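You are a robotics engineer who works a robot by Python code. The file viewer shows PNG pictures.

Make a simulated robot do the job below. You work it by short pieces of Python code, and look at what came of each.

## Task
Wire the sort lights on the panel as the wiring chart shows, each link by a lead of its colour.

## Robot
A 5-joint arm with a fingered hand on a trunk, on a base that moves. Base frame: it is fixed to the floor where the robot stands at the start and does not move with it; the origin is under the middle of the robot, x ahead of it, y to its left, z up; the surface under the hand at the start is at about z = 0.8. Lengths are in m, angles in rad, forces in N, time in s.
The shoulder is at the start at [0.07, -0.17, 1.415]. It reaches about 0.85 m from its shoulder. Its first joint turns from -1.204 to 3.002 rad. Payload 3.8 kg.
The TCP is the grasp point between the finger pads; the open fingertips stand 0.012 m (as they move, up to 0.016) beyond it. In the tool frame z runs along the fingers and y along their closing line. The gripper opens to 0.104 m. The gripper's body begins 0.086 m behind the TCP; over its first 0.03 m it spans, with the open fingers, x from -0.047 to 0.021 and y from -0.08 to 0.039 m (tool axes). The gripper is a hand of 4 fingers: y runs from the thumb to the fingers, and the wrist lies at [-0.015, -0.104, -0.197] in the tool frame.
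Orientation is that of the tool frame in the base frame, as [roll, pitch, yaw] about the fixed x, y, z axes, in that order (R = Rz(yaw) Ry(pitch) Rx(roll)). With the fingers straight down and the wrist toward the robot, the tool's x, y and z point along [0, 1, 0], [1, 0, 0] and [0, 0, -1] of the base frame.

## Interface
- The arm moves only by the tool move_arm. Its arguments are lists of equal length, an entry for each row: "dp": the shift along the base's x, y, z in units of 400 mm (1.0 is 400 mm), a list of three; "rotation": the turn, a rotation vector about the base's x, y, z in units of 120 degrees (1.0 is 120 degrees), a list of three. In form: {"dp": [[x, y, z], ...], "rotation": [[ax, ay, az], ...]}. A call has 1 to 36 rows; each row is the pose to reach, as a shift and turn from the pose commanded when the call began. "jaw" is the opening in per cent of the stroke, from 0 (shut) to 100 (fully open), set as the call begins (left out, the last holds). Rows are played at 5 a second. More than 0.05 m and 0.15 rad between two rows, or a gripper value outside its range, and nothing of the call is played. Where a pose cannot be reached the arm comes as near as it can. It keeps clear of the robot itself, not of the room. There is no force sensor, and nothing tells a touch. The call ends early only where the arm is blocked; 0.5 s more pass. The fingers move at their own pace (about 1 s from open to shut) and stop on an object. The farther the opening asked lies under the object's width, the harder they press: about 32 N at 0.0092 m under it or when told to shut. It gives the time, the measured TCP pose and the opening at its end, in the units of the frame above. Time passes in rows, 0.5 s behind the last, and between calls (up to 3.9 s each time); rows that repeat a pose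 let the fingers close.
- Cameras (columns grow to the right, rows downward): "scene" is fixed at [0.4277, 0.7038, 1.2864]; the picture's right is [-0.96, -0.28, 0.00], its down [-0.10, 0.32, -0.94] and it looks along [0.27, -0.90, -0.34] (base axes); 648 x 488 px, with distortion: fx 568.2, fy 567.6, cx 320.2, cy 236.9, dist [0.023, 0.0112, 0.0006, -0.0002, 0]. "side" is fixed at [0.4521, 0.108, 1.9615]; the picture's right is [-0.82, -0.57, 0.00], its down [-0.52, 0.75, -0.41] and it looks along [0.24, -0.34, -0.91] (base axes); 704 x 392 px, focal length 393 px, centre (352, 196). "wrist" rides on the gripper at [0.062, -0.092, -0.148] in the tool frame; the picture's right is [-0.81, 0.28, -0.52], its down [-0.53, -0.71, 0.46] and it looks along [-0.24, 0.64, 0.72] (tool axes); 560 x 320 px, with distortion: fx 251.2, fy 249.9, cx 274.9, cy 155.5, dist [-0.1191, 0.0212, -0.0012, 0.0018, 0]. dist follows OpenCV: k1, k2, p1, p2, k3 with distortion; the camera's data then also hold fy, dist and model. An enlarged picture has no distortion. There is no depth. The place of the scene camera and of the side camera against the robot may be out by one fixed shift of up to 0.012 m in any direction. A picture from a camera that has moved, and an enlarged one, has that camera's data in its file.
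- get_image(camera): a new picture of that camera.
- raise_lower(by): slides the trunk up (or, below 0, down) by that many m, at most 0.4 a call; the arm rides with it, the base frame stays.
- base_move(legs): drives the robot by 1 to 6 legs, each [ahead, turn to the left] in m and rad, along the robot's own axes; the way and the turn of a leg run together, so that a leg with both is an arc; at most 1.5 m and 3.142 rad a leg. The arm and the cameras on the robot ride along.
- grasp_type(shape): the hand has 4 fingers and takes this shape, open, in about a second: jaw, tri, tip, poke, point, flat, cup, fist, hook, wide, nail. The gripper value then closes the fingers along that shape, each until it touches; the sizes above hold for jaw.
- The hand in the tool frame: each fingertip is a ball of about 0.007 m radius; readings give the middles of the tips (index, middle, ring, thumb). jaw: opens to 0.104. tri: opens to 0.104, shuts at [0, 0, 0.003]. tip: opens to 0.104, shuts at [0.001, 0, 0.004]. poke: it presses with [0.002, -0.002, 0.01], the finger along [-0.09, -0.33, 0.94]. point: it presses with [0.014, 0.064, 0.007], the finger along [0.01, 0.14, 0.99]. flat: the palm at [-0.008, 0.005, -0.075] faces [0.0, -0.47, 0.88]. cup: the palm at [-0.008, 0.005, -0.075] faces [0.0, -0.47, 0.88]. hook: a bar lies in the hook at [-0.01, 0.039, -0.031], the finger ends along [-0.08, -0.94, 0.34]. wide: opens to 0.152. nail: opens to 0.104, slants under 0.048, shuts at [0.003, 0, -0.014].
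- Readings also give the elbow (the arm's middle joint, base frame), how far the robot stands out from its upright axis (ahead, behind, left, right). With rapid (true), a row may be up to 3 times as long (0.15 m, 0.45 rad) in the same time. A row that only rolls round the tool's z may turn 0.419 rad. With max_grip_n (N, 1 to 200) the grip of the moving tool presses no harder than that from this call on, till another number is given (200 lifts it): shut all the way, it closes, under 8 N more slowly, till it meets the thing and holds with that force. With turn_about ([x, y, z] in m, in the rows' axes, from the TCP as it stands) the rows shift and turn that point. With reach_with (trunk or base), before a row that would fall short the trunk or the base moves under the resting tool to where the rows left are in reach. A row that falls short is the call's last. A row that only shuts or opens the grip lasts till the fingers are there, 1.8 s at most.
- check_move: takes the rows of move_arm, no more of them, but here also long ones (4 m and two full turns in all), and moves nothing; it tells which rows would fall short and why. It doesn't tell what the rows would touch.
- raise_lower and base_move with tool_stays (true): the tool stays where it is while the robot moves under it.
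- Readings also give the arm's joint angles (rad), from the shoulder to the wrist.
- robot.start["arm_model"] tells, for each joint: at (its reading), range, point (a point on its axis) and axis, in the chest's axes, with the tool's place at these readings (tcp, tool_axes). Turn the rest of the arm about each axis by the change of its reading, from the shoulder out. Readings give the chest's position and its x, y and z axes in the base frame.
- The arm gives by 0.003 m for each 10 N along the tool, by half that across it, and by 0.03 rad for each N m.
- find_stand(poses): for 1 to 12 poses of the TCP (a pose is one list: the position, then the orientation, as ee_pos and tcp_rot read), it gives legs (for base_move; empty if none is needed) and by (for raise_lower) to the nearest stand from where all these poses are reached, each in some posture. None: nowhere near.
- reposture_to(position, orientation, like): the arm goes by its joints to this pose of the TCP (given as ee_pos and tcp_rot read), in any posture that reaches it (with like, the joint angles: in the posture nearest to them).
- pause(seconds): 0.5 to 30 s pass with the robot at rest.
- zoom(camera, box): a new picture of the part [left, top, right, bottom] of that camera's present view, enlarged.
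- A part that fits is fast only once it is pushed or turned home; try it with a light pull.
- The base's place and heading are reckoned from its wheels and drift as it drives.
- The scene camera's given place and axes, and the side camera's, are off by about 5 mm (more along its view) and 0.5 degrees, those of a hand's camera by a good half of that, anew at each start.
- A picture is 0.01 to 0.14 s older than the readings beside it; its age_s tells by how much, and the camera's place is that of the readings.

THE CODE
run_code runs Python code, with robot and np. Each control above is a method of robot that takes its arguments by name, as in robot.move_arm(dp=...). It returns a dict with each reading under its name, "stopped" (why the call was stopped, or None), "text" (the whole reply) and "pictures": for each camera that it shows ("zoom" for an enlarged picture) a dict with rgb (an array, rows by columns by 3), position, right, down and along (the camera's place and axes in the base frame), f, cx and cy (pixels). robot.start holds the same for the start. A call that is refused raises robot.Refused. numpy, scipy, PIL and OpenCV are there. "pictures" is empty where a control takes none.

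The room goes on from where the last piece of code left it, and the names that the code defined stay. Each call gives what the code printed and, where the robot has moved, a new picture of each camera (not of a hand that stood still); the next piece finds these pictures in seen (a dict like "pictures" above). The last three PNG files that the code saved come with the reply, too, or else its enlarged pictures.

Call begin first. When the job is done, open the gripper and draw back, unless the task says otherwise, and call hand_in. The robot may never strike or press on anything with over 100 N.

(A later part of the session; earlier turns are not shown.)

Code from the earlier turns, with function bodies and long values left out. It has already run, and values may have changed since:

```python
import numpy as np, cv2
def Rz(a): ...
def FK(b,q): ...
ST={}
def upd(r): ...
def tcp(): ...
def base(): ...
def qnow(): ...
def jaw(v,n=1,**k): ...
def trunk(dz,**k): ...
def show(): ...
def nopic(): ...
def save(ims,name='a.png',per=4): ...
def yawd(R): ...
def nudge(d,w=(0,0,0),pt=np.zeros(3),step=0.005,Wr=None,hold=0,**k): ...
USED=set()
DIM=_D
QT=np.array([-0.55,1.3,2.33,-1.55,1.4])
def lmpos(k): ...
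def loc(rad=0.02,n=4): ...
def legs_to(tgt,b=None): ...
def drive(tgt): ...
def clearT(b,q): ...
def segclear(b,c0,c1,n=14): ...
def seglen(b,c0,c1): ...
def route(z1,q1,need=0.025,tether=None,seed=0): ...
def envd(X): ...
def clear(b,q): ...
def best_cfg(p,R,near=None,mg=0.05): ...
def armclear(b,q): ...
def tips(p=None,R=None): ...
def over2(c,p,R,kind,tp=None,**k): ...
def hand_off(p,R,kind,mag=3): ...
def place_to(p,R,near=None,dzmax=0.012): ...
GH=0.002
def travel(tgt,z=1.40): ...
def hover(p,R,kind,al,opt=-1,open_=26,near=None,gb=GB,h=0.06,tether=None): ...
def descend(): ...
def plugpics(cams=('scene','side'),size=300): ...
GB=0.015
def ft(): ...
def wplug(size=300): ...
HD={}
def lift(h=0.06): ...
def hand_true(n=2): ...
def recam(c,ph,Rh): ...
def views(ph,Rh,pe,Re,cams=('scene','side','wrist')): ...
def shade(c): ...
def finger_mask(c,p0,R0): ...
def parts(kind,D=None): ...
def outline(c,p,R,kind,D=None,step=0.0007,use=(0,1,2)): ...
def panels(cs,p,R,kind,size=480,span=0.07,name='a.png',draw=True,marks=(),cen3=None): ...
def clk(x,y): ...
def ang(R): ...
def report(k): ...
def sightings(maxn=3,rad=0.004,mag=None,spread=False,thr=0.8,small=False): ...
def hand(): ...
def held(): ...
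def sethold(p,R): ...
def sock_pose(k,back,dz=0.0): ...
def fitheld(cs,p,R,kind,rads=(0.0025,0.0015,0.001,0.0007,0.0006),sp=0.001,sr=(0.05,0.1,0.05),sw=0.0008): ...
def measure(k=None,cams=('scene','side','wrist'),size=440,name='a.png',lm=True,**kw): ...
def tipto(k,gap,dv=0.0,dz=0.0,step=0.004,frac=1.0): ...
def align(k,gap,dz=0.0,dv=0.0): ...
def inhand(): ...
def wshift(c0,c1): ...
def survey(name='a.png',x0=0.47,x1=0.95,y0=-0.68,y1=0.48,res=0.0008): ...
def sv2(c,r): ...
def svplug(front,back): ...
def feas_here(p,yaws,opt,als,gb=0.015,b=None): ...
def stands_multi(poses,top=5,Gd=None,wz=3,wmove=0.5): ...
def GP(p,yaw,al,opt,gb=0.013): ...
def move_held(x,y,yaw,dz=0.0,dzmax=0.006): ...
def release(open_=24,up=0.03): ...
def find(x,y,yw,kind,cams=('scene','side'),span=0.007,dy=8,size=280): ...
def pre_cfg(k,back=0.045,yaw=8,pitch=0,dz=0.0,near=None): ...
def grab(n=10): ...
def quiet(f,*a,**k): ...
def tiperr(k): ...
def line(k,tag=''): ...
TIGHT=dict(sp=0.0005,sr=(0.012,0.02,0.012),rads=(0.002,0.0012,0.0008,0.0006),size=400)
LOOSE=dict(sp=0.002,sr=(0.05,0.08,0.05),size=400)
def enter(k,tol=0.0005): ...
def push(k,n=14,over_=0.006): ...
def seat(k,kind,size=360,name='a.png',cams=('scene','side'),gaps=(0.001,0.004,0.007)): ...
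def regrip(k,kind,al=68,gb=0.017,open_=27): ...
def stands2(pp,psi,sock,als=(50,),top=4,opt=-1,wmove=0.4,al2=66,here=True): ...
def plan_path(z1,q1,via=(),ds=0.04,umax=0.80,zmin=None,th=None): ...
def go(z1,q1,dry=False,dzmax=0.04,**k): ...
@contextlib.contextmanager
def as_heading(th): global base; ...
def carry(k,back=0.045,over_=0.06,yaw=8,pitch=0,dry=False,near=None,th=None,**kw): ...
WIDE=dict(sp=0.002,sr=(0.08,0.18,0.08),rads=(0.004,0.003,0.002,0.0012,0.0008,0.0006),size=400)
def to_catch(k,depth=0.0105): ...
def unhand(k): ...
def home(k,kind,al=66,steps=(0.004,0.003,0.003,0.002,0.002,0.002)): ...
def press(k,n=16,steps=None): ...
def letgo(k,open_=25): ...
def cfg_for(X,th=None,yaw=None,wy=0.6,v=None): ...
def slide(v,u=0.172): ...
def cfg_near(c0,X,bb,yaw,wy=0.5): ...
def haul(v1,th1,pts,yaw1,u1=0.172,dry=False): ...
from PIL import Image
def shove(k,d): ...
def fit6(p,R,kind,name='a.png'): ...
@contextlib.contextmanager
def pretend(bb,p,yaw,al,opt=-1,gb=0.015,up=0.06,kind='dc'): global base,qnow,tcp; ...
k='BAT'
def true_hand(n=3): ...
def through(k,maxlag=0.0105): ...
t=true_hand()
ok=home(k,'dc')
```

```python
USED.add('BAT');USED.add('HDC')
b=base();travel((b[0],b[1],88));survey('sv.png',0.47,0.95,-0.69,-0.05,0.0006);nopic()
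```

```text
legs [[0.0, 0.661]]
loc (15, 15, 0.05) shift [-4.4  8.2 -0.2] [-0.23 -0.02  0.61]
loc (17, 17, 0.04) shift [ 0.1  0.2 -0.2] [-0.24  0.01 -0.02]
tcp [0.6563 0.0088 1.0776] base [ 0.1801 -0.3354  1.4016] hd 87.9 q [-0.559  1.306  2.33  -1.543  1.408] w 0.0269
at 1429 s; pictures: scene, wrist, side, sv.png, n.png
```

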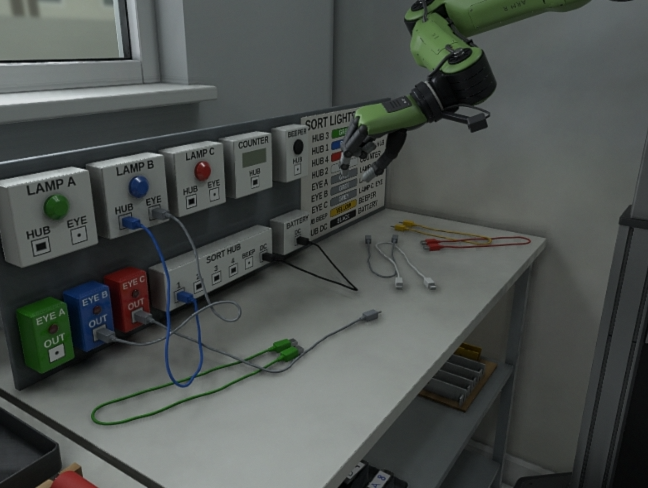

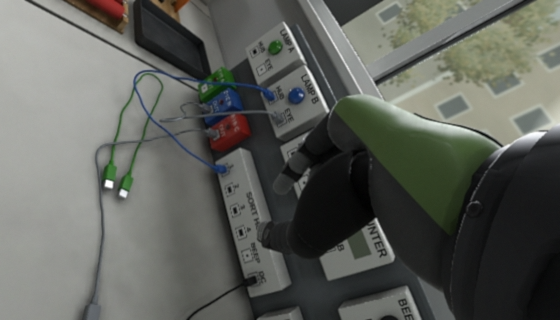

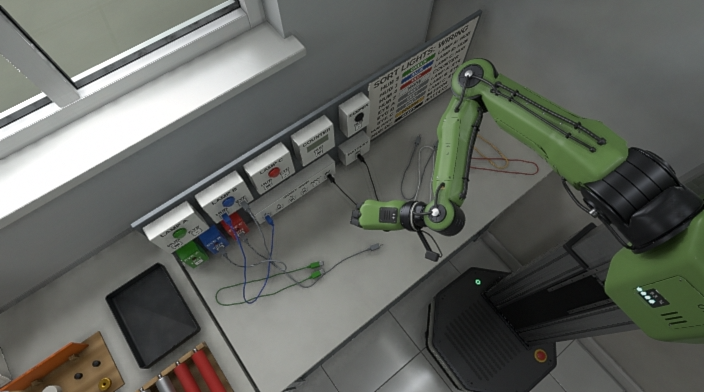

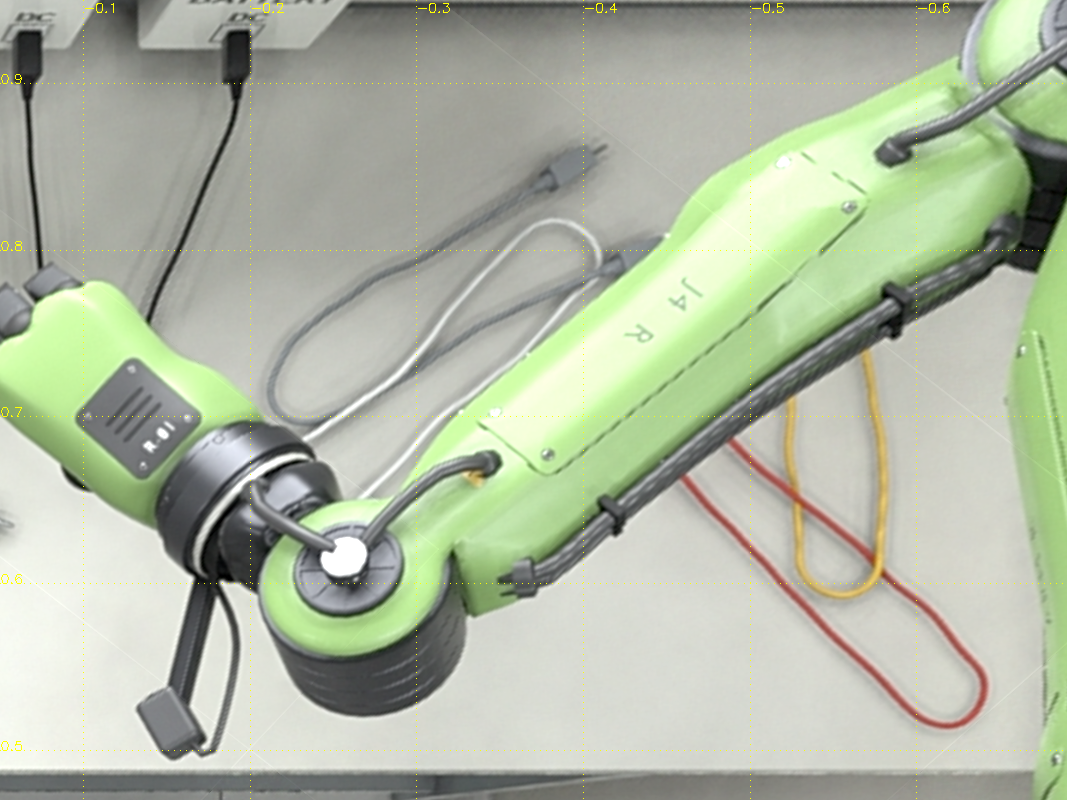

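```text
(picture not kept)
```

```python
for nm,(x,y,yw) in dict(gL=(0.855,-0.4018,-58.7),gR=(0.800,-0.4453,-68.7)).items():
    p=np.array([x,y,0.807]);print('=====',nm)
    for opt,als,gb in((-1,(47,),0.015),(1,(0,),0.013),(1,(12,),0.013),(-1,(20,),0.013)):
        print('opt',opt,als)
        try: stands_multi([[GP(p,yw,al,opt,gb) for al in als]])
        except Exception as e: print(e)
```

```text
===== gL
opt -1 (47,)
0.11 stand 0.10 -0.36 85 [['1.31a m0.27 e1.22']]
0.15 stand 0.10 -0.36 80 [['1.31a m0.36 e1.28']]
0.16 stand 0.14 -0.36 75 [['1.28a m0.32 e1.54']]
0.18 stand 0.18 -0.36 70 [['1.26a m0.32 e1.77']]
0.19 stand 0.10 -0.33 75 [['1.29a m0.34 e1.35']]
opt 1 (0,)
opt 1 (12,)
opt -1 (20,)
0.11 stand 0.10 -0.36 85 [['1.36a m0.27 e0.93']]
0.15 stand 0.10 -0.33 80 [['1.35a m0.27 e0.98']]
0.15 stand 0.14 -0.33 75 [['1.39a m0.45 e1.05']]
0.18 stand 0.10 -0.30 80 [['1.37a m0.39 e0.79']]
0.18 stand 0.18 -0.36 70 [['1.39a m0.53 e1.28']]
===== gR
opt -1 (47,)
0.10 stand 0.10 -0.36 90 [['1.36a m0.26 e1.17']]
0.11 stand 0.10 -0.36 85 [['1.35a m0.30 e1.26']]
0.15 stand 0.10 -0.33 80 [['1.33a m0.25 e1.34']]
0.15 stand 0.10 -0.36 80 [['1.33a m0.35 e1.34']]
0.16 stand 0.14 -0.36 75 [['1.31a m0.30 e1.61']]
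opt 1 (0,)
opt 1 (12,)
2.73 stand 0.18 -0.21 30 [['1.29a m0.11 e0.48']]
opt -1 (20,)
0.20 stand 0.14 -0.36 70 [['1.38a m0.38 e1.38']]
0.24 stand 0.14 -0.33 65 [['1.39a m0.48 e1.33']]
0.24 stand 0.10 -0.30 70 [['1.36a m0.26 e1.21']]
0.25 stand 0.14 -0.36 65 [['1.40a m0.62 e1.27']]
0.27 stand 0.18 -0.36 60 [['1.36a m0.51 e1.60']]
at 1429 s; pictures: none, as the robot has not moved
```

```python
p,R,ims=find(0.855,-0.4018,-58.7,'jack');save(ims,'a.png',4);pg,Rg=p.copy(),R.copy()
b=base()
for th in(62,66,70,74):
    print(th,end=' ');feas_here(pg,[yawd(Rg)],-1,[44,48,52],b=np.array([b[0],b[1],np.radians(th)]))
with pretend((b[0],b[1],68),pg,yawd(Rg),49,kind='jack'):
    print(base(),qnow())
    haul(-0.12,88,[(0.78,-0.25,0.90),(0.68,-0.05,0.91),(0.60,0.2,0.91)],10,dry=True)
nopic()
```

```text
plug [ 0.8551 -0.4019  0.807 ] -58.6 [0.82, 0.54]
62   -58 1.24a      |1.22a      |1.20a      
66   -58 1.26a      |1.24a      |1.23a      
70   -58 1.27a      |1.26a      |1.24a      
74   -58            |1.27a      |1.26a      
[ 0.1801 -0.3354  1.1868  1.307 ] [-0.9066  1.3091  1.8003 -1.2897  1.2787]
clear 0.062 miss 0.000
[[  0.83  -0.35   0.88 -56.48   0.49  -0.59   1.31  -0.9    1.29   1.85  -1.34   1.27]
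 [  0.76  -0.22   0.9  -44.26   2.03  -2.12   1.32  -0.9    1.28   2.05  -1.49   1.25]
 [  0.7   -0.09   0.91 -27.01   2.62  -2.21   1.3   -0.89   1.34   2.19  -1.56   1.22]
 [  0.65   0.06   0.91 -22.02   8.44  -6.51   1.32  -0.89   1.28   2.28  -1.51   1.13]
 [  0.6    0.2    0.91   6.09  15.49  -4.25   1.31  -0.72   1.23   2.28  -1.09   0.69]]
[ 0.6   0.2   0.91  6.09 15.49 -4.25  1.31 -0.72  1.23  2.28 -1.09  0.69]
at 1429 s; pictures: a.png, n.png
```

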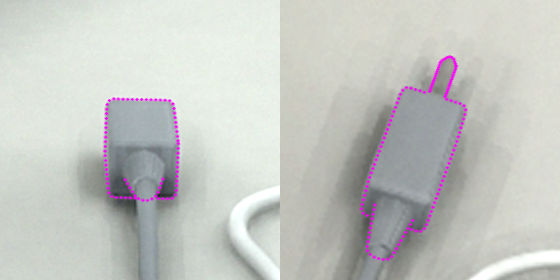

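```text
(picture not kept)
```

```python
b=base();travel((b[0],b[1],66))
save(hover(pg,Rg,'jack',49),'a.png',3);show();p_,R_=tcp();print('cam',p_+R_@[0.062,-0.092,-0.148]);nopic()
```

```text
legs [[0.0, -0.382]]
loc (17, 17, 0.04) shift [-0.3 -3.1 -0.1] [-0.24 -0.08 -0.26]
loc (11, 11, 0.05) shift [ 0.2 -0.  -0.1] [-0.24 -0.07  0.01]
tcp [ 0.7505 -0.1903  1.0778] base [ 0.1789 -0.3347  1.3998] hd 66.2 q [-0.539  1.285  2.328 -1.552  1.388] w 0.0269
pick cfg 1.24 [-0.8549  1.3018  1.8166 -1.3007  1.2156] [0.023 0.105 0.117 0.096]
off [ 2.0333 -0.1003 -0.1567] [0.9] (array([-0.1,  0.4,  1.3]), array([-0.12, -0.1 , -0.15]))
tcp [ 0.8461 -0.3868  0.8351] base [ 0.179  -0.3354  1.2624] hd 66.3 q [-0.843  1.293  1.813 -1.306  1.201] w 0.0269
cam [ 0.6883 -0.3041  0.8849]
at 1450 s; pictures: scene, wrist, side, a.png, n.png
```

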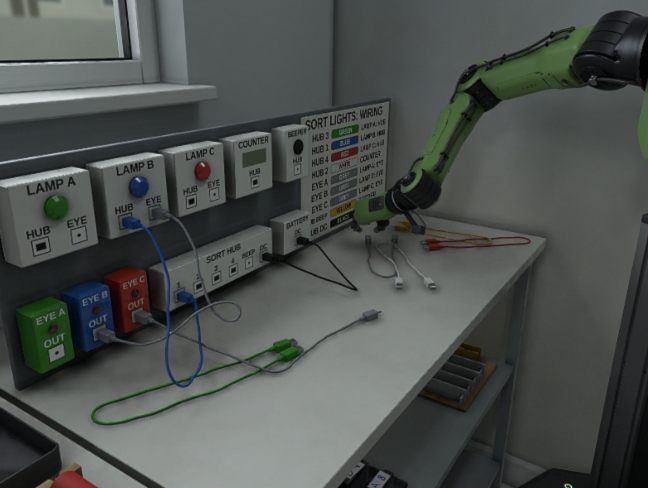

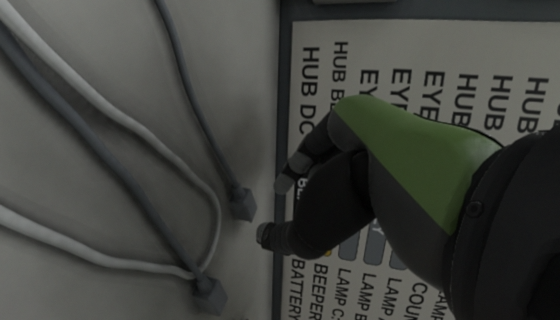

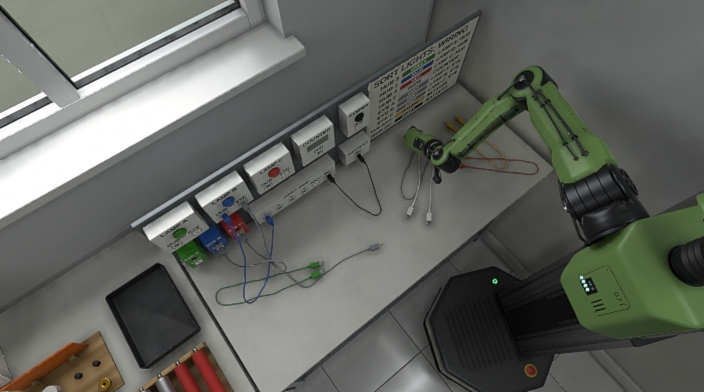

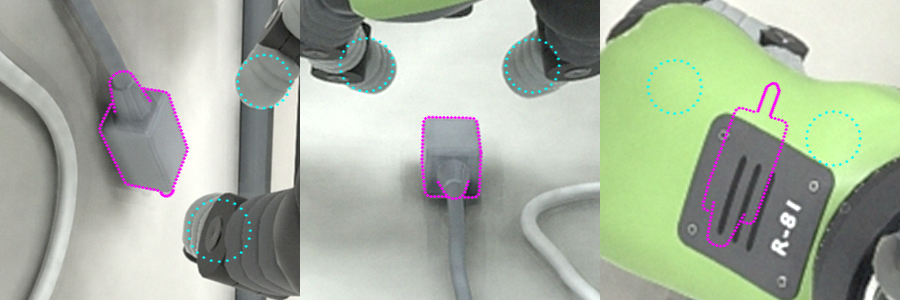

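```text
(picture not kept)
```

```python
descend();grab(10);lift(0.07);show()
ok=haul(-0.25,88,[(0.79,-0.27,0.905),(0.73,-0.13,0.915),(0.68,0.0,0.915)],-20);print(ok,ft());show();nopic()
```

```text
down (array([ 0.7, -1. ,  0.5]), array([-0.02, -0.17,  0.04]))
w 8.6 index [ 0.5 10.6  2.9] thumb [  0.4 -14.6   3.3]
tcp [ 0.8449 -0.388   0.8828] base [ 0.1793 -0.3357  1.3089] hd 66.3 q [-0.864  1.309  1.829 -1.312  1.229] w 0.0085
True w 8.8 index [ 1.1 10.7  4.1] thumb [  1.  -14.    2.5]
tcp [ 0.681  -0.002   0.9165] base [ 0.1713 -0.2506  1.3057] hd 87.9 q [-0.82   1.325  2.243 -1.503  1.133] w 0.0088
at 1497 s; pictures: scene, wrist, side, n.png
```

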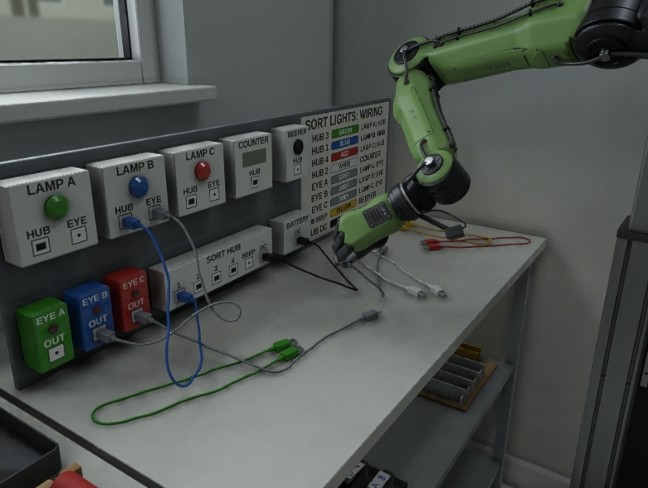

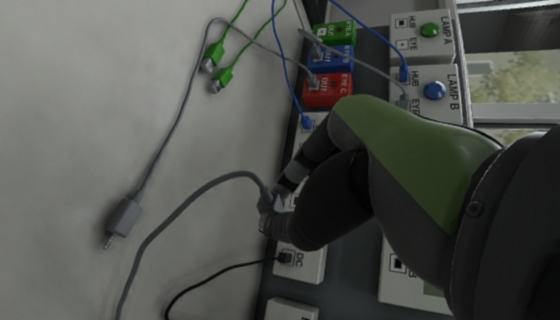

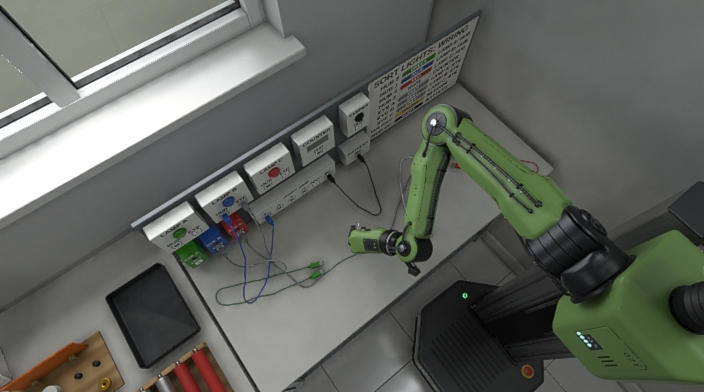

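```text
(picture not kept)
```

```python
z=robot.zoom(camera='scene',box=[340,220,470,318])['pictures']['zoom']['rgb'];Image.fromarray(z).save('a.png')
z=robot.zoom(camera='side',box=[350,130,490,240])['pictures']['zoom']['rgb'];Image.fromarray(z).save('b.png');nopic()
```

```text
at 1497 s; pictures: a.png, b.png, n.png
```

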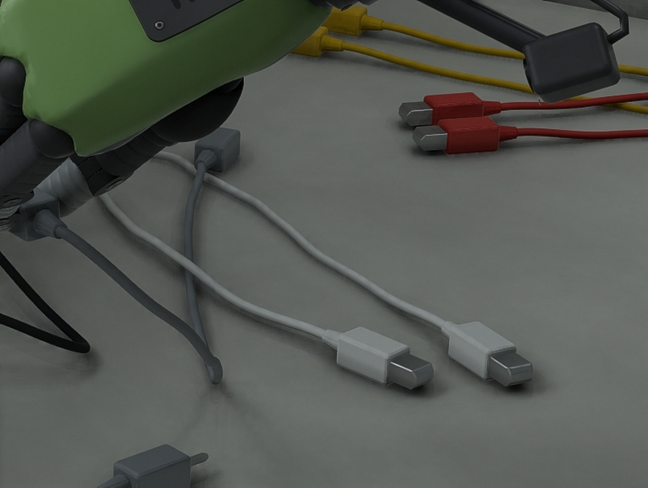

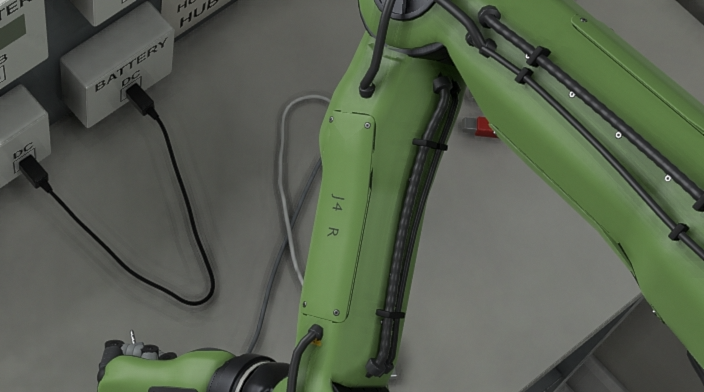

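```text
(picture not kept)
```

```python
print(held()[0],ang(held()[1]))
feas_here(np.array([0.715,0.025,0.807]),[-20,0,15,30,45],-1,[44,49,54])
r=wplug() if False else None
```

```text
[ 0.6966 -0.0087  0.909 ] yaw -25.0 nose-up -7.3 roll -2.3
  -20            |           |1.13a      
    0            |           |           
   15            |           |           
   30 1.46a      |           |           
   45 1.37a      |1.39a      |1.41a
at 1497 s; pictures: none, as the robot has not moved
```

```python
if loc(0.02): HD['off']=np.zeros(3)
nudge([0.028,0.0,0],step=0.01);r=measure(None,**WIDE);print(held()[0],ang(held()[1]))
b=base();dz=0.8085-held()[0][2];print(dz,armclear(b+[0,0,0,dz],qnow()));nopic()
```

```text
loc (14, 14, 0.03) shift [-0.2  0.1  0.8] [-0.16 -0.25  0.27]
landmarks (18, 18, 0.04) off [ 0.4  2.2 -0. ] [-0.09 -0.03  0.02]
moved in hand [-0.2 -2.   0.8] [-0.4 -5.  -3.4] ['54/71(pin 0)', '31/61(pin 31)', '80/88(pin 0)'] wrist off [-0.1  0.2 -0.2]
[ 0.7229 -0.0108  0.911 ] yaw -28.0 nose-up 0.1 roll 1.0
-0.10245861590136629 [0.026 0.156 0.156 0.11 ]
at 1499 s; pictures: scene, wrist, side, a.png, n.png
```

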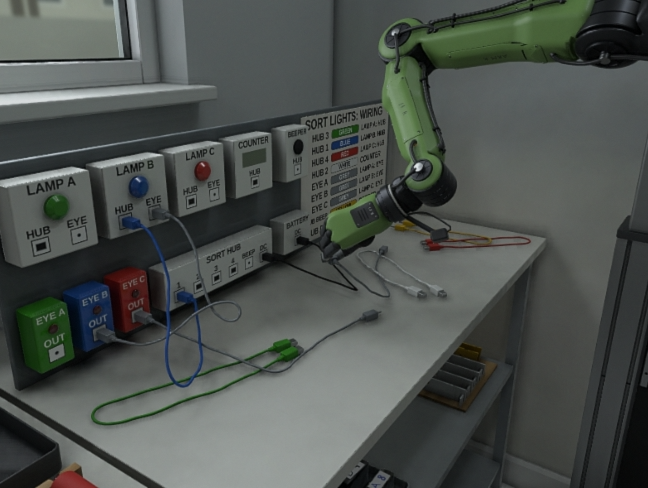

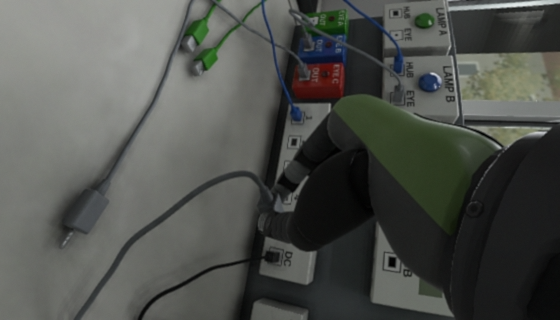

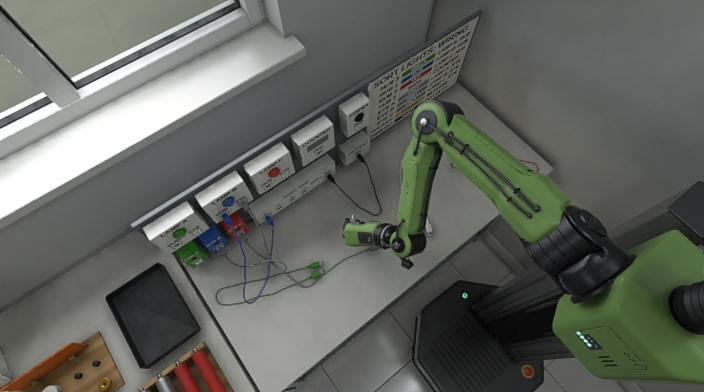

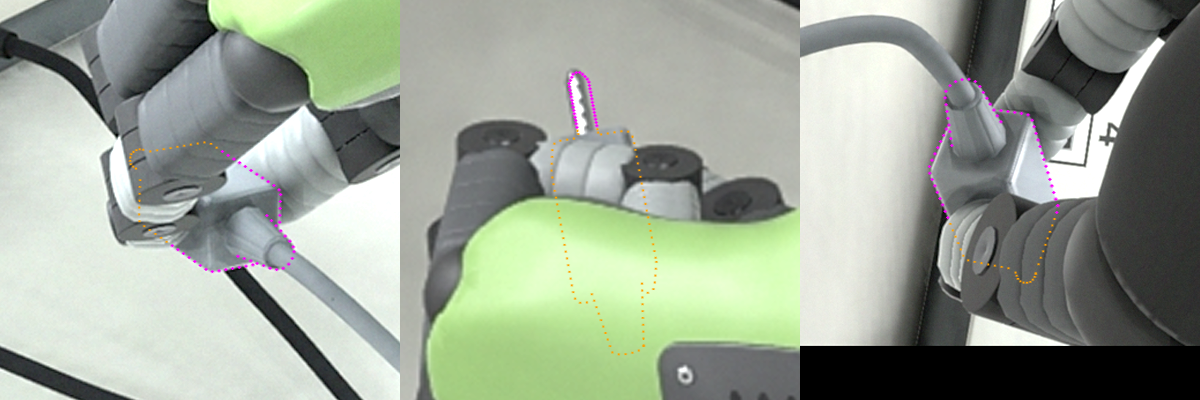

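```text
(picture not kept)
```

```python
trunk(-0.06);nudge([0.005,0.025,0],step=0.01);print(held()[0],ang(held()[1]))
trunk(0.8085-held()[0][2]);print(held()[0],ang(held()[1]),armclear(base(),qnow()));release(26,0.10);show();nopic()
```

```text
[0.7277 0.0162 0.8503] yaw -28.1 nose-up -0.2 roll 0.6
[0.7289 0.0173 0.8083] yaw -28.1 nose-up -0.4 roll 0.5 [0.026 0.164 0.145 0.112]
tcp [0.7146 0.0219 0.9128] base [ 0.1738 -0.2518  1.3033] hd 88.2 q [-0.707  1.269  2.121 -1.44   1.004] w 0.026
at 1506 s; pictures: scene, wrist, side, n.png
```

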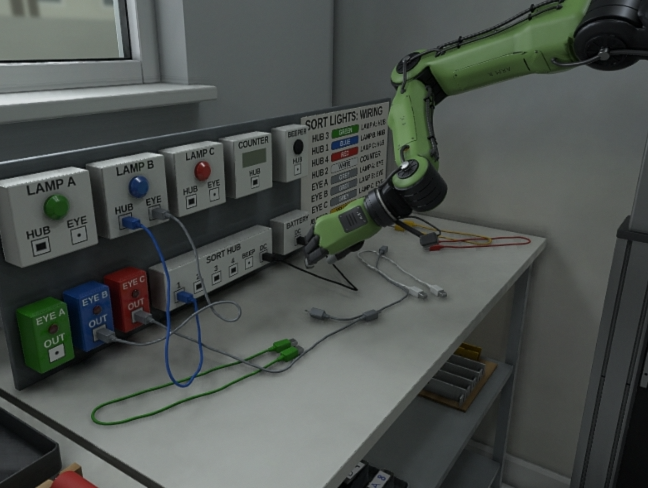

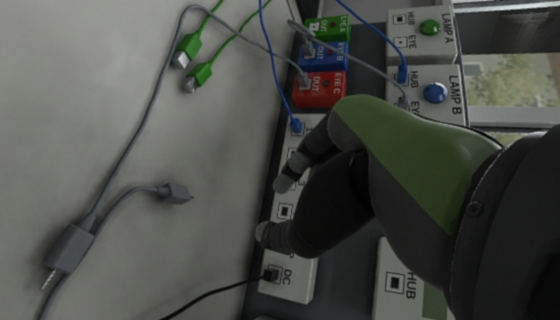

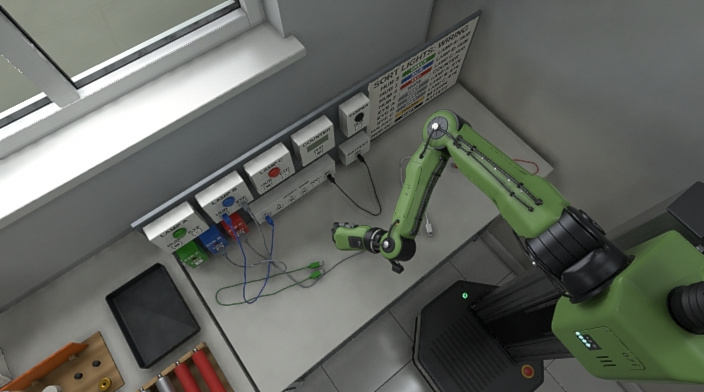

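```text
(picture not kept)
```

```python
go(1.40,QT);upd(robot.base_move(legs=[[0,float(np.radians(140)-base()[2])]]));show();survey('sv.png',0.47,0.95,-0.69,0.1,0.0007);nopic()
```

```text
tcp [0.1993 0.3378 1.0782] base [ 0.1735 -0.2517  1.4003] hd 139.6 q [-0.557  1.306  2.327 -1.548  1.41 ] w 0.026
at 1518 s; pictures: scene, wrist, side, sv.png, n.png
```

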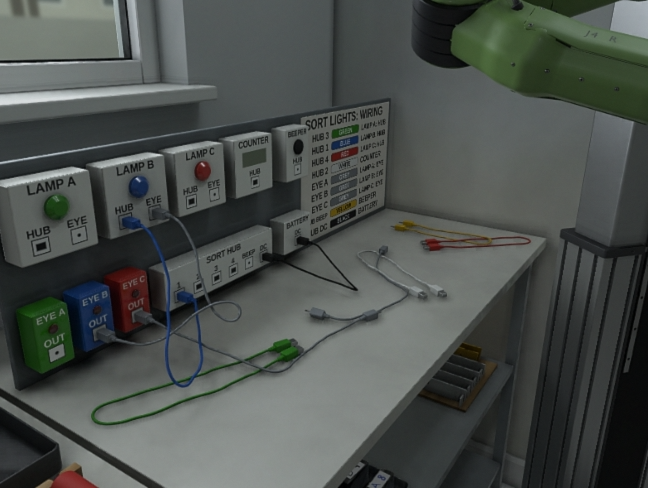

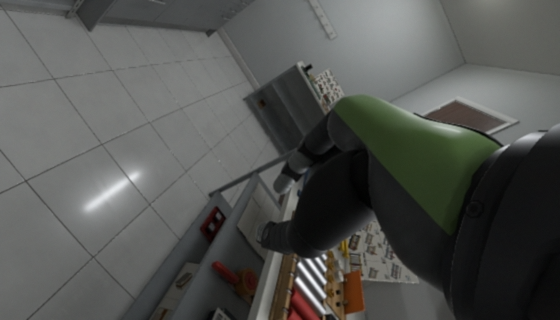

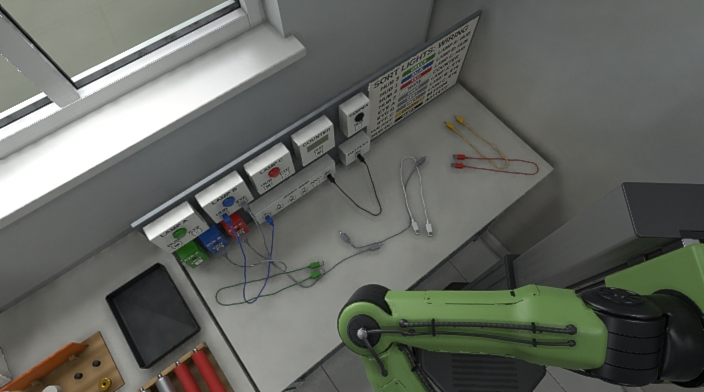

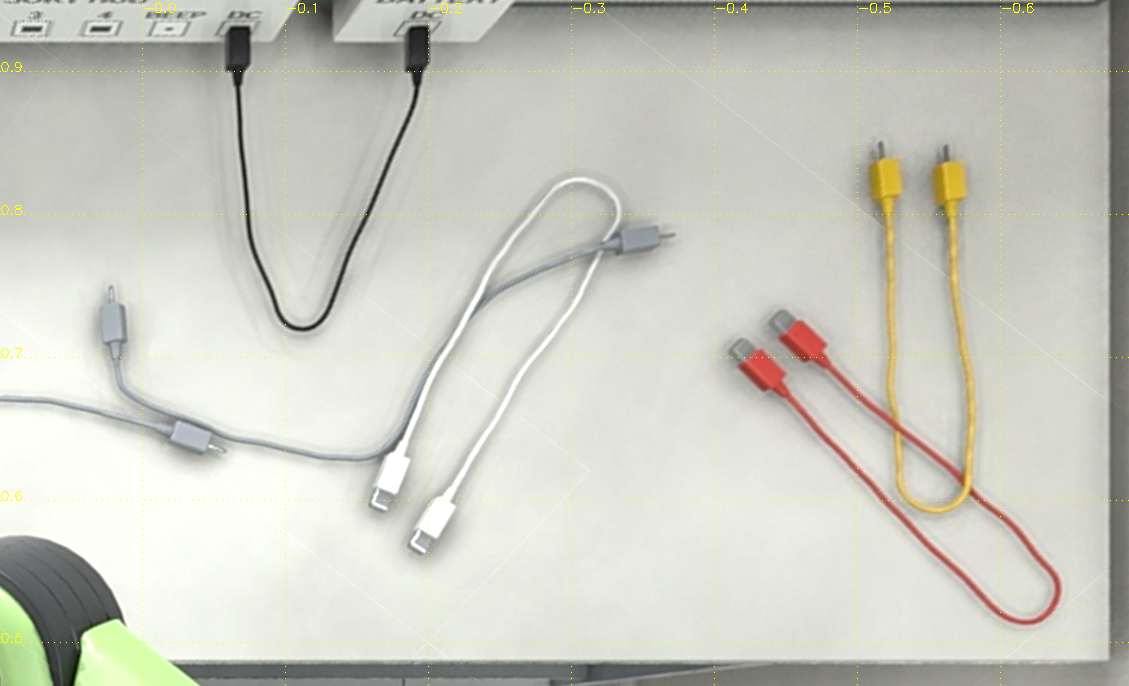

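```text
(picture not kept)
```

```python
x,y,yw=svplug((388,487),(401,453));p,R,i1=find(x,y,yw,'usb');pw1,Rw1=p.copy(),R.copy()
x,y,yw=svplug((427,529),(446,499));p,R,i2=find(x,y,yw,'usb');pw2,Rw2=p.copy(),R.copy();save(i1+i2,'a.png',4)
o=stands2(pw1,np.radians(yawd(Rw1)),'H2',als=(44,50,56))
print('--- pick only B')
try: stands_multi([[GP(pw1,yawd(Rw1),al,-1,0.015) for al in (46,52)]])
except Exception as e: print(e)
nopic()
```

```text
plug [ 0.6053 -0.1684  0.807 ] 157.6 [0.65, 0.76]
plug [ 0.5756 -0.197   0.807 ] 148.1 [0.56, 0.7]
--- pick only B
at 1518 s; pictures: a.png, n.png
```

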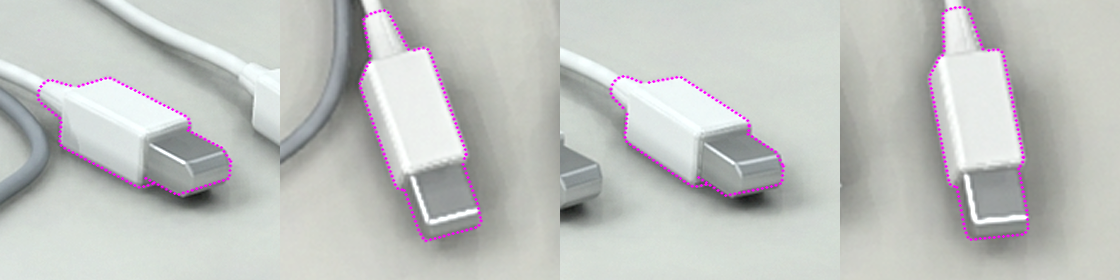

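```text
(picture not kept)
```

```python
for al in(0,10):
  for tgt,yw in(((0.60,0.0,0.807),100),((0.60,0.02,0.807),60),((0.72,-0.04,0.807),60)):
    print('al',al,tgt,yw)
    try: stands_multi([[GP(pw1,157.6,al,1,0.013),GP(np.array(tgt),yw,al,1,0.013)]])
    except Exception as e: print('err',e)
for tgt,yw in(((0.60,0.0,0.807),130),((0.60,0.0,0.807),110),((0.60,0.0,0.807),90),((0.60,0.02,0.807),70)):
    print('B',tgt,yw);o=stands2(np.array(tgt),np.radians(yw),'H2',als=(50,),top=2)
```

```text
al 0 (0.6, 0.0, 0.807) 100
1.05 stand 0.10 -0.36 85 [['1.38a m0.33 e1.54', '1.32a m0.59 e1.68']]
1.05 stand 0.10 -0.36 90 [['1.43a m0.41 e1.30', '1.37a m0.74 e1.54']]
1.06 stand 0.10 -0.33 85 [['1.41a m0.36 e1.42', '1.34a m0.65 e1.69']]
1.12 stand 0.10 -0.30 80 [['1.39a m0.31 e1.52', '1.31a m0.58 e1.82']]
1.12 stand 0.10 -0.33 80 [['1.37a m0.29 e1.62', '1.29a m0.50 e1.82']]
al 0 (0.6, 0.02, 0.807) 60
1.46 stand 0.10 0.00 70 [['1.43a m0.25 e0.86', '1.37a m0.49 e1.86']]
1.47 stand 0.10 -0.03 70 [['1.43a m0.25 e0.97', '1.36a m0.47 e1.90']]
1.50 stand 0.10 -0.06 70 [['1.43a m0.25 e1.07', '1.34a m0.37 e1.93']]
1.54 stand 0.10 -0.09 70 [['1.43a m0.25 e1.17', '1.32a m0.26 e1.98']]
1.57 stand 0.10 0.03 70 [['1.42a m0.25 e0.76', '1.38a m0.41 e1.84']]
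al 0 (0.72, -0.04, 0.807) 60
0.82 stand 0.10 -0.33 85 [['1.41a m0.36 e1.42', '1.41a m0.74 e0.89']]
0.86 stand 0.10 -0.27 80 [['1.42a m0.33 e1.41', '1.41a m0.72 e1.06']]
0.86 stand 0.10 -0.36 85 [['1.38a m0.33 e1.54', '1.38a m0.63 e0.96']]
0.89 stand 0.10 -0.30 80 [['1.39a m0.31 e1.52', '1.38a m0.62 e1.12']]
0.92 stand 0.10 -0.21 75 [['1.41a m0.29 e1.39', '1.41a m0.72 e1.18']]
al 10 (0.6, 0.0, 0.807) 100
0.90 stand 0.10 -0.36 90 [['1.40a m0.32 e1.30', '1.37a m0.84 e1.57']]
0.93 stand 0.10 -0.36 85 [['1.37a m0.27 e1.47', '1.34a m0.83 e1.65']]
0.94 stand 0.10 -0.33 90 [['1.42a m0.33 e1.21', '1.37a m0.73 e1.63']]
0.95 stand 0.10 -0.33 85 [['1.39a m0.28 e1.39', '1.35a m0.82 e1.69']]
0.98 stand 0.10 -0.30 85 [['1.40a m0.28 e1.31', '1.35a m0.71 e1.74']]
al 10 (0.6, 0.02, 0.807) 60
1.17 stand 0.10 -0.36 95 [['1.44a m0.38 e1.10', '1.37a m0.44 e1.41']]
1.21 stand 0.10 -0.33 90 [['1.42a m0.33 e1.21', '1.32a m0.29 e1.63']]
1.22 stand 0.10 -0.30 90 [['1.43a m0.34 e1.12', '1.35a m0.37 e1.63']]
1.25 stand 0.10 -0.24 85 [['1.43a m0.29 e1.13', '1.33a m0.33 e1.80']]
1.29 stand 0.10 -0.27 85 [['1.42a m0.29 e1.22', '1.31a m0.25 e1.81']]
al 10 (0.72, -0.04, 0.807) 60
0.83 stand 0.14 -0.36 90 [['1.42a m0.33 e1.38', '1.41a m0.74 e1.14']]
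0.86 stand 0.14 -0.30 85 [['1.42a m0.29 e1.39', '1.40a m0.70 e1.32']]
0.89 stand 0.10 -0.36 90 [['1.40a m0.32 e1.30', '1.43a m0.84 e0.88']]
0.89 stand 0.14 -0.33 85 [['1.40a m0.28 e1.48', '1.38a m0.63 e1.34']]
0.89 stand 0.14 -0.27 85 [['1.43a m0.29 e1.29', '1.42a m0.77 e1.31']]
B (0.6, 0.0, 0.807) 130
1.57 al 50 at 0.175 -0.21 pick 60 z 1.05 q [-0.86  2.23  1.63  1.35 -0.46] | plug 70 z 1.12 q [-0.86  2.15  1.66 -0.51  1.37] drift 0.8 | z2 1.04
1.58 al 50 at 0.175 -0.24 pick 65 z 1.07 q [-0.9   2.16  1.59  1.33 -0.46] | plug 75 z 1.14 q [-0.9   2.09  1.6  -0.51  1.38] drift 0.8 | z2 1.06
1.77 al 50 at 0.174 -0.25 (here) pick 65 z 1.04 q [-0.81  2.18  1.59  1.37 -0.39] | plug 80 z 1.16 q [-0.87  1.94  1.56 -0.52  1.28] drift 0.9 | z2 1.07
B (0.6, 0.0, 0.807) 110
1.57 al 50 at 0.175 -0.21 pick 60 z 1.10 q [-0.85  2.    1.78  1.01 -0.33] | plug 70 z 1.12 q [-0.86  2.15  1.66 -0.51  1.37] drift 0.8 | z2 1.04
1.58 al 50 at 0.175 -0.24 pick 65 z 1.12 q [-0.87  1.93  1.74  0.99 -0.33] | plug 75 z 1.14 q [-0.9   2.09  1.6  -0.51  1.38] drift 0.8 | z2 1.06
1.77 al 50 at 0.174 -0.25 (here) pick 65 z 1.10 q [-0.83  1.95  1.74  1.   -0.28] | plug 80 z 1.16 q [-0.87  1.94  1.56 -0.52  1.28] drift 0.9 | z2 1.07
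B (0.6, 0.0, 0.807) 90
1.57 al 50 at 0.175 -0.21 pick 60 z 1.15 q [-0.87  1.77  1.93  0.65 -0.26] | plug 70 z 1.12 q [-0.86  2.15  1.66 -0.51  1.37] drift 0.8 | z2 1.04
1.58 al 50 at 0.175 -0.18 pick 55 z 1.13 q [-0.85  1.83  1.95  0.68 -0.26] | plug 65 z 1.10 q [-0.82  2.22  1.71 -0.49  1.37] drift 0.8 | z2 1.02
1.84 al 50 at 0.174 -0.25 (here) pick 60 z 1.09 q [-0.71  1.86  1.98  0.63 -0.08] | plug 80 z 1.16 q [-0.87  1.94  1.56 -0.52  1.28] drift 0.9 | z2 1.07
B (0.6, 0.02, 0.807) 70
1.18 al 50 at 0.175 -0.21 pick 70 z 1.23 q [-0.9   1.3   1.94  0.31 -0.34] | plug 70 z 1.12 q [-0.86  2.15  1.66 -0.51  1.37] drift 0.8 | z2 1.04
1.19 al 50 at 0.175 -0.24 pick 75 z 1.25 q [-0.88  1.23  1.89  0.3  -0.34] | plug 75 z 1.14 q [-0.9   2.09  1.6  -0.51  1.38] drift 0.8 | z2 1.06
1.32 al 50 at 0.174 -0.25 (here) pick 80 z 1.27 q [-0.89  1.14  1.79  0.35 -0.37] | plug 80 z 1.16 q [-0.87  1.94  1.56 -0.52  1.28] drift 0.9 | z2 1.07
at 1518 s; pictures: none, as the robot has not moved
```

```python
for u,th in((0.174,85),(0.174,90),(0.174,95),(0.14,85),(0.14,90)):
    bb=np.array([u,-0.252,np.radians(th)]);print(u,th)
    feas_here(pw1,[157.6],1,[0,6,12,18],0.010,b=bb)
    for X,y_ in(((0.60,-0.09,0.84),135),((0.595,0.0,0.81),105)):
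        feas_here(np.array(X),[y_],1,[0,6,12,18],0.010,b=bb)
print(GH,GB)
```

```text
0.174 85
  157            |           |1.45a      |1.42a      
  135            |           |           |           
  105 1.28a      |1.27a      |1.25a      |           
0.174 90
  157            |           |           |1.45a      
  135            |           |           |           
  105 1.30a      |1.28a      |           |           
0.174 95
  157            |           |           |           
  135            |           |           |           
  105 1.32a      |1.29a      |           |           
0.14 85
  157            |1.46a      |1.43a      |1.41a      
  135            |           |           |           
  105 1.32a      |1.31a      |1.28a      |           
0.14 90
  157            |           |           |1.44a      
  135            |           |           |           
  105 1.34a      |1.32a      |           |           
0.002 0.015
at 1518 s; pictures: none, as the robot has not moved
```

```python
bb=np.array([0.13,-0.27,np.radians(85)])
feas_here(pw1,[157.6],1,[6,9,12],0.010,b=bb)
for X,y_ in(((0.62,-0.12,0.84),145),((0.63,-0.08,0.84),130),((0.62,-0.04,0.84),115),((0.595,0.0,0.81),100)):
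    feas_here(np.array(X),[y_],1,[6,9,12],0.010,b=bb)
upd(robot.base_move(legs=[[0,float(np.radians(85)-base()[2])]]));loc(0.02);travel((0.13,-0.27,85))
save(hover(pw1,Rw1,'usb',10,opt=1,open_=21,gb=0.010),'a.png',3);show();nopic()
```

```text
157 1.45a      |1.43a      |1.42a      
  145            |           |           
  130            |           |           
  115            |           |           
  100 1.32a      |1.32a      |1.30a      
loc (17, 17, 0.07) shift [-0.1  2.5 -0.4] [-0.1  -0.03  0.15]
legs [[-0.08, 0.0], [0.0, 0.636], [0.072, 0.0], [0.0, -0.651]]
loc (19, 19, 0.05) shift [-2.7 -0.2  0.3] [-0.21 -0.03  0.06]
loc (13, 13, 0.06) shift [ 0.1 -0.1  0.3] [-0.2  -0.02  0.01]
tcp [0.6243 0.0469 1.0777] base [ 0.1282 -0.272   1.4   ] hd 84.8 q [-0.552  1.302  2.33  -1.548  1.403] w 0.026
pick cfg 1.427 [-0.8627  0.8117  1.2942  0.2131  1.1544] [0.031 0.223 0.208 0.147]
landmarks (17, 17, 0.04) [ 1.4 -0.7 -1.3]
plug view poor [-0.1973  1.5736 -0.985 ]
off [ 1.3782 -0.7443 -1.2518] [0.48] (array([-1. ,  0.1, -0.3]), array([-0.02, -0.15, -0.13]))
tcp [ 0.6148 -0.1726  0.834 ] base [ 0.1283 -0.2724  1.4497] hd 84.9 q [-0.857  0.803  1.288  0.211  1.147] w 0.0198
at 1545 s; pictures: scene, wrist, side, a.png, n.png
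```

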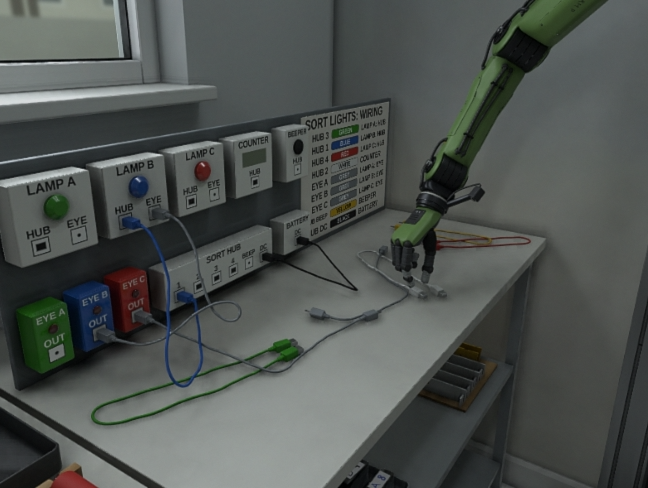

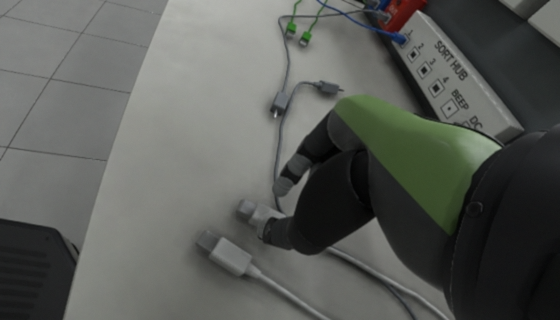

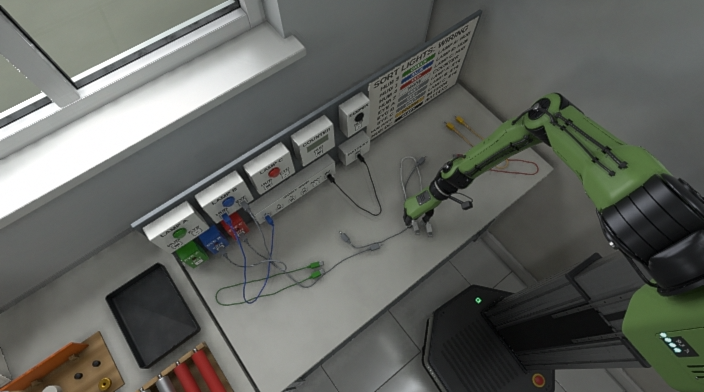

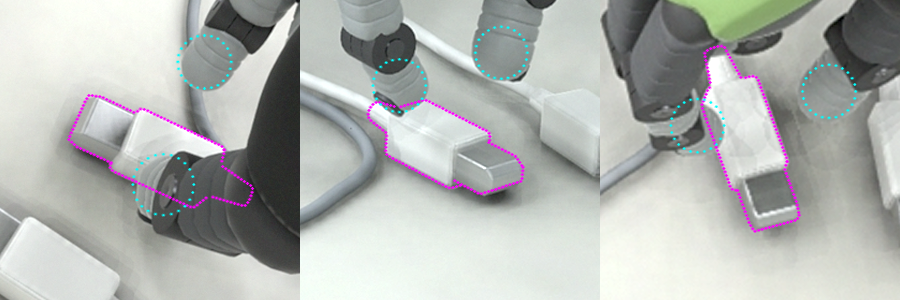

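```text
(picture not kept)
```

```python
descend();grab(8);lift(0.04);show()
def held_cfg(x,y,yaw,z=0.807,near=None):
    Rp=Rz(np.radians(yaw));Rt=Rp@HD['R'].T;X=np.array([x,y,z])-Rt@HD['P']-HD['off'];return best_cfg(X,Rt,qnow() if near is None else near)
def path_info(z,q,**k):
    cs,cl,P,ce,lean=plan_path(z,q,**k);b=base();print('clear %.3f'%cl)
    for c in cs:
        p,R,_=FK(np.r_[b[:2],c[6],c[0]],c[1:6]);print(p.round(3),ang(R@HD['R']),c[:6].round(2))
zq=held_cfg(0.59,0.0,100,0.85);print(zq);path_info(*zq,via=[(0.63,-0.09,0.865)]);nopic()
```

```text
down (array([ 0.1,  1.4, -0.2]), array([-0.21,  0.18,  0.04]))
w 7.3 index [ 1.2 11.9  4.4] thumb [ -0.4 -11.6   3.7]
tcp [ 0.6145 -0.1725  0.8544] base [ 0.1295 -0.2726  1.4675] hd 84.9 q [-0.866  0.812  1.309  0.199  1.157] w 0.0072
(1.3520014076977955, array([-0.5799,  0.8243,  2.0097, -1.2673,  1.8919]))
clear 0.042
[ 0.618 -0.15   0.856] yaw 152.4 nose-up -1.5 roll 2.0 [ 1.46 -0.86  0.84  1.41  0.02  1.25]
[ 0.622 -0.129  0.859] yaw 146.7 nose-up -3.4 roll 3.3 [ 1.46 -0.85  0.87  1.5  -0.17  1.34]
[ 0.626 -0.108  0.862] yaw 140.3 nose-up -5.4 roll 3.5 [ 1.45 -0.82  0.89  1.59 -0.36  1.43]
[ 0.629 -0.088  0.865] yaw 133.1 nose-up -6.9 roll 2.9 [ 1.44 -0.79  0.91  1.67 -0.55  1.52]
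[ 0.62  -0.068  0.863] yaw 125.1 nose-up -6.5 roll 2.1 [ 1.42 -0.75  0.89  1.77 -0.74  1.61]
[ 0.61  -0.049  0.861] yaw 116.9 nose-up -5.3 roll 1.2 [ 1.4  -0.7   0.88  1.86 -0.92  1.71]
[ 0.601 -0.029  0.858] yaw 108.5 nose-up -3.1 roll 0.3 [ 1.38 -0.65  0.85  1.94 -1.1   1.8 ]
[ 0.592 -0.01   0.856] yaw 100.0 nose-up -0.0 roll 0.0 [ 1.35 -0.58  0.82  2.01 -1.27  1.89]
at 1552 s; pictures: scene, wrist, side, n.png
```

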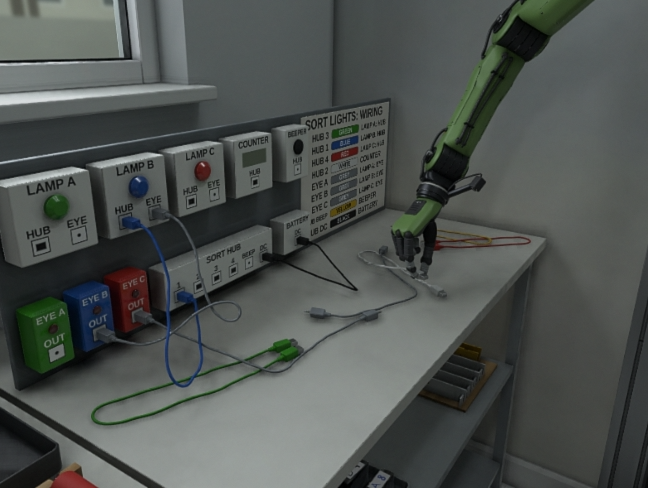

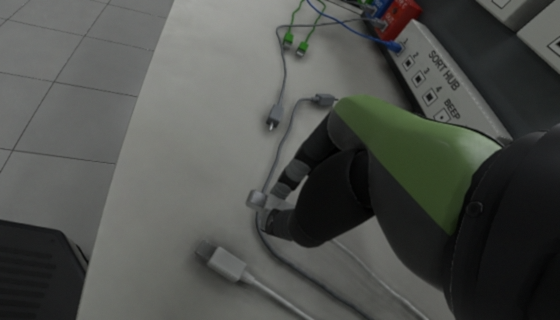

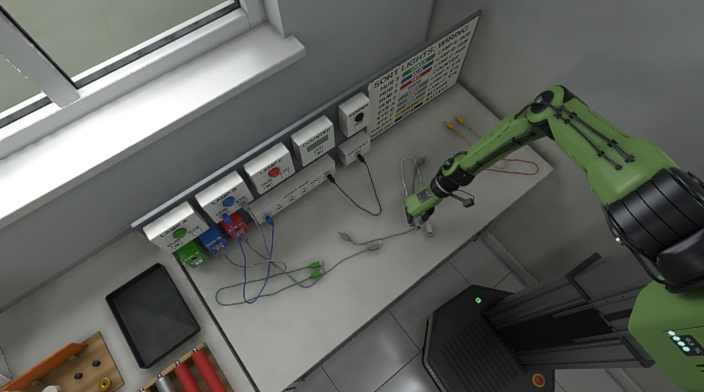

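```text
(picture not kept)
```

```python
zq=held_cfg(0.585,0.01,95,0.85);go(*zq,via=[(0.63,-0.09,0.865)]);print(ft());measure(None,**WIDE);print(held()[0],ang(held()[1]));nopic()
```

```text
w 7.3 index [ 1.2 11.9  4.4] thumb [ -0.6 -13.5   2.7]
landmarks (15, 15, 0.04) off [-0.   0.1  0.2] [-0.13  0.07  0.26]
moved in hand [ 2.  -1.4 -1.2] [ 4.1 -5.7  2.5] ['41/78(pin 17)', '52/98(pin 38)', '69/92(pin 42)'] wrist off [-0.2  0.6 -0.1]
[0.5849 0.0097 0.8506] yaw 97.9 nose-up 3.2 roll -6.1
at 1567 s; pictures: scene, wrist, side, a.png, n.png
```

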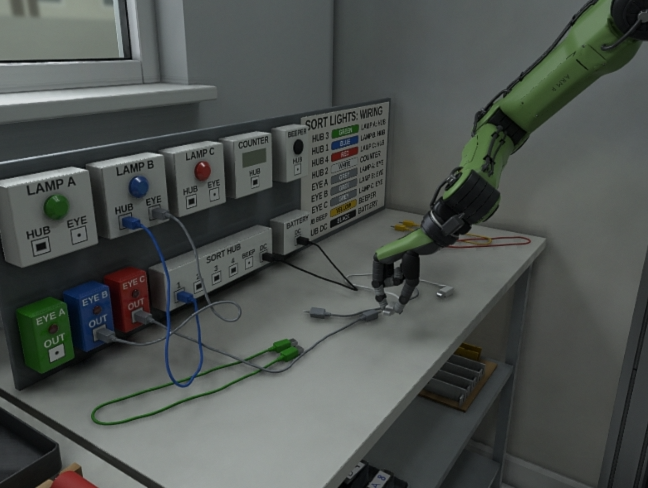

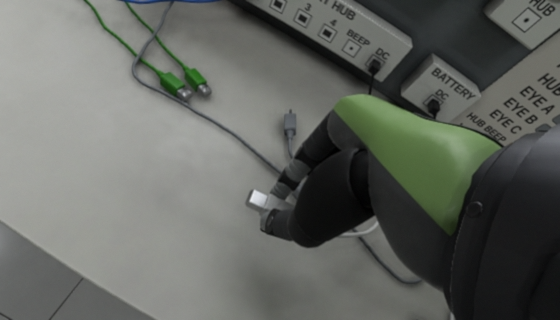

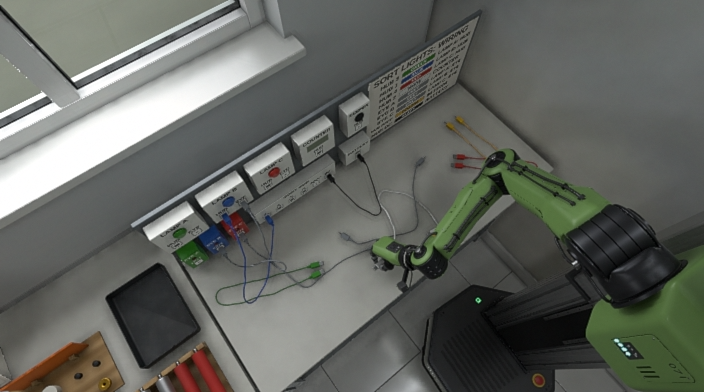

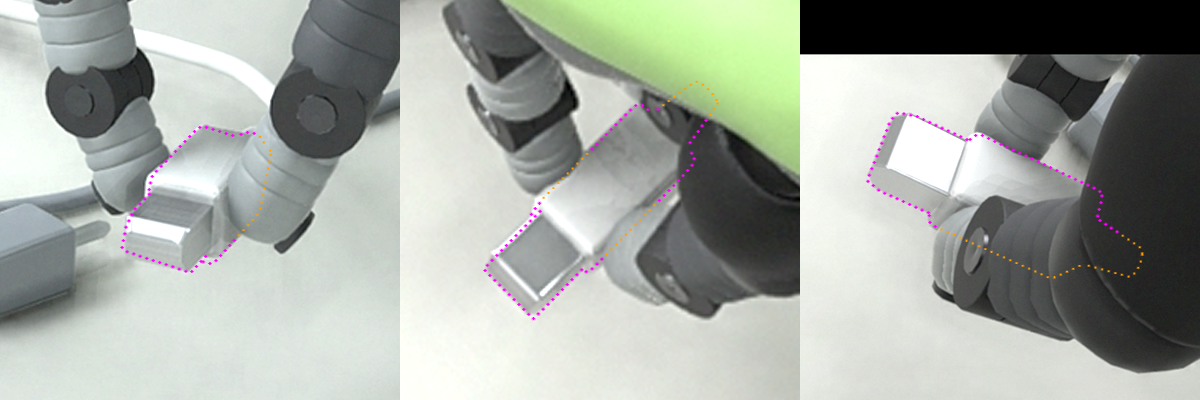

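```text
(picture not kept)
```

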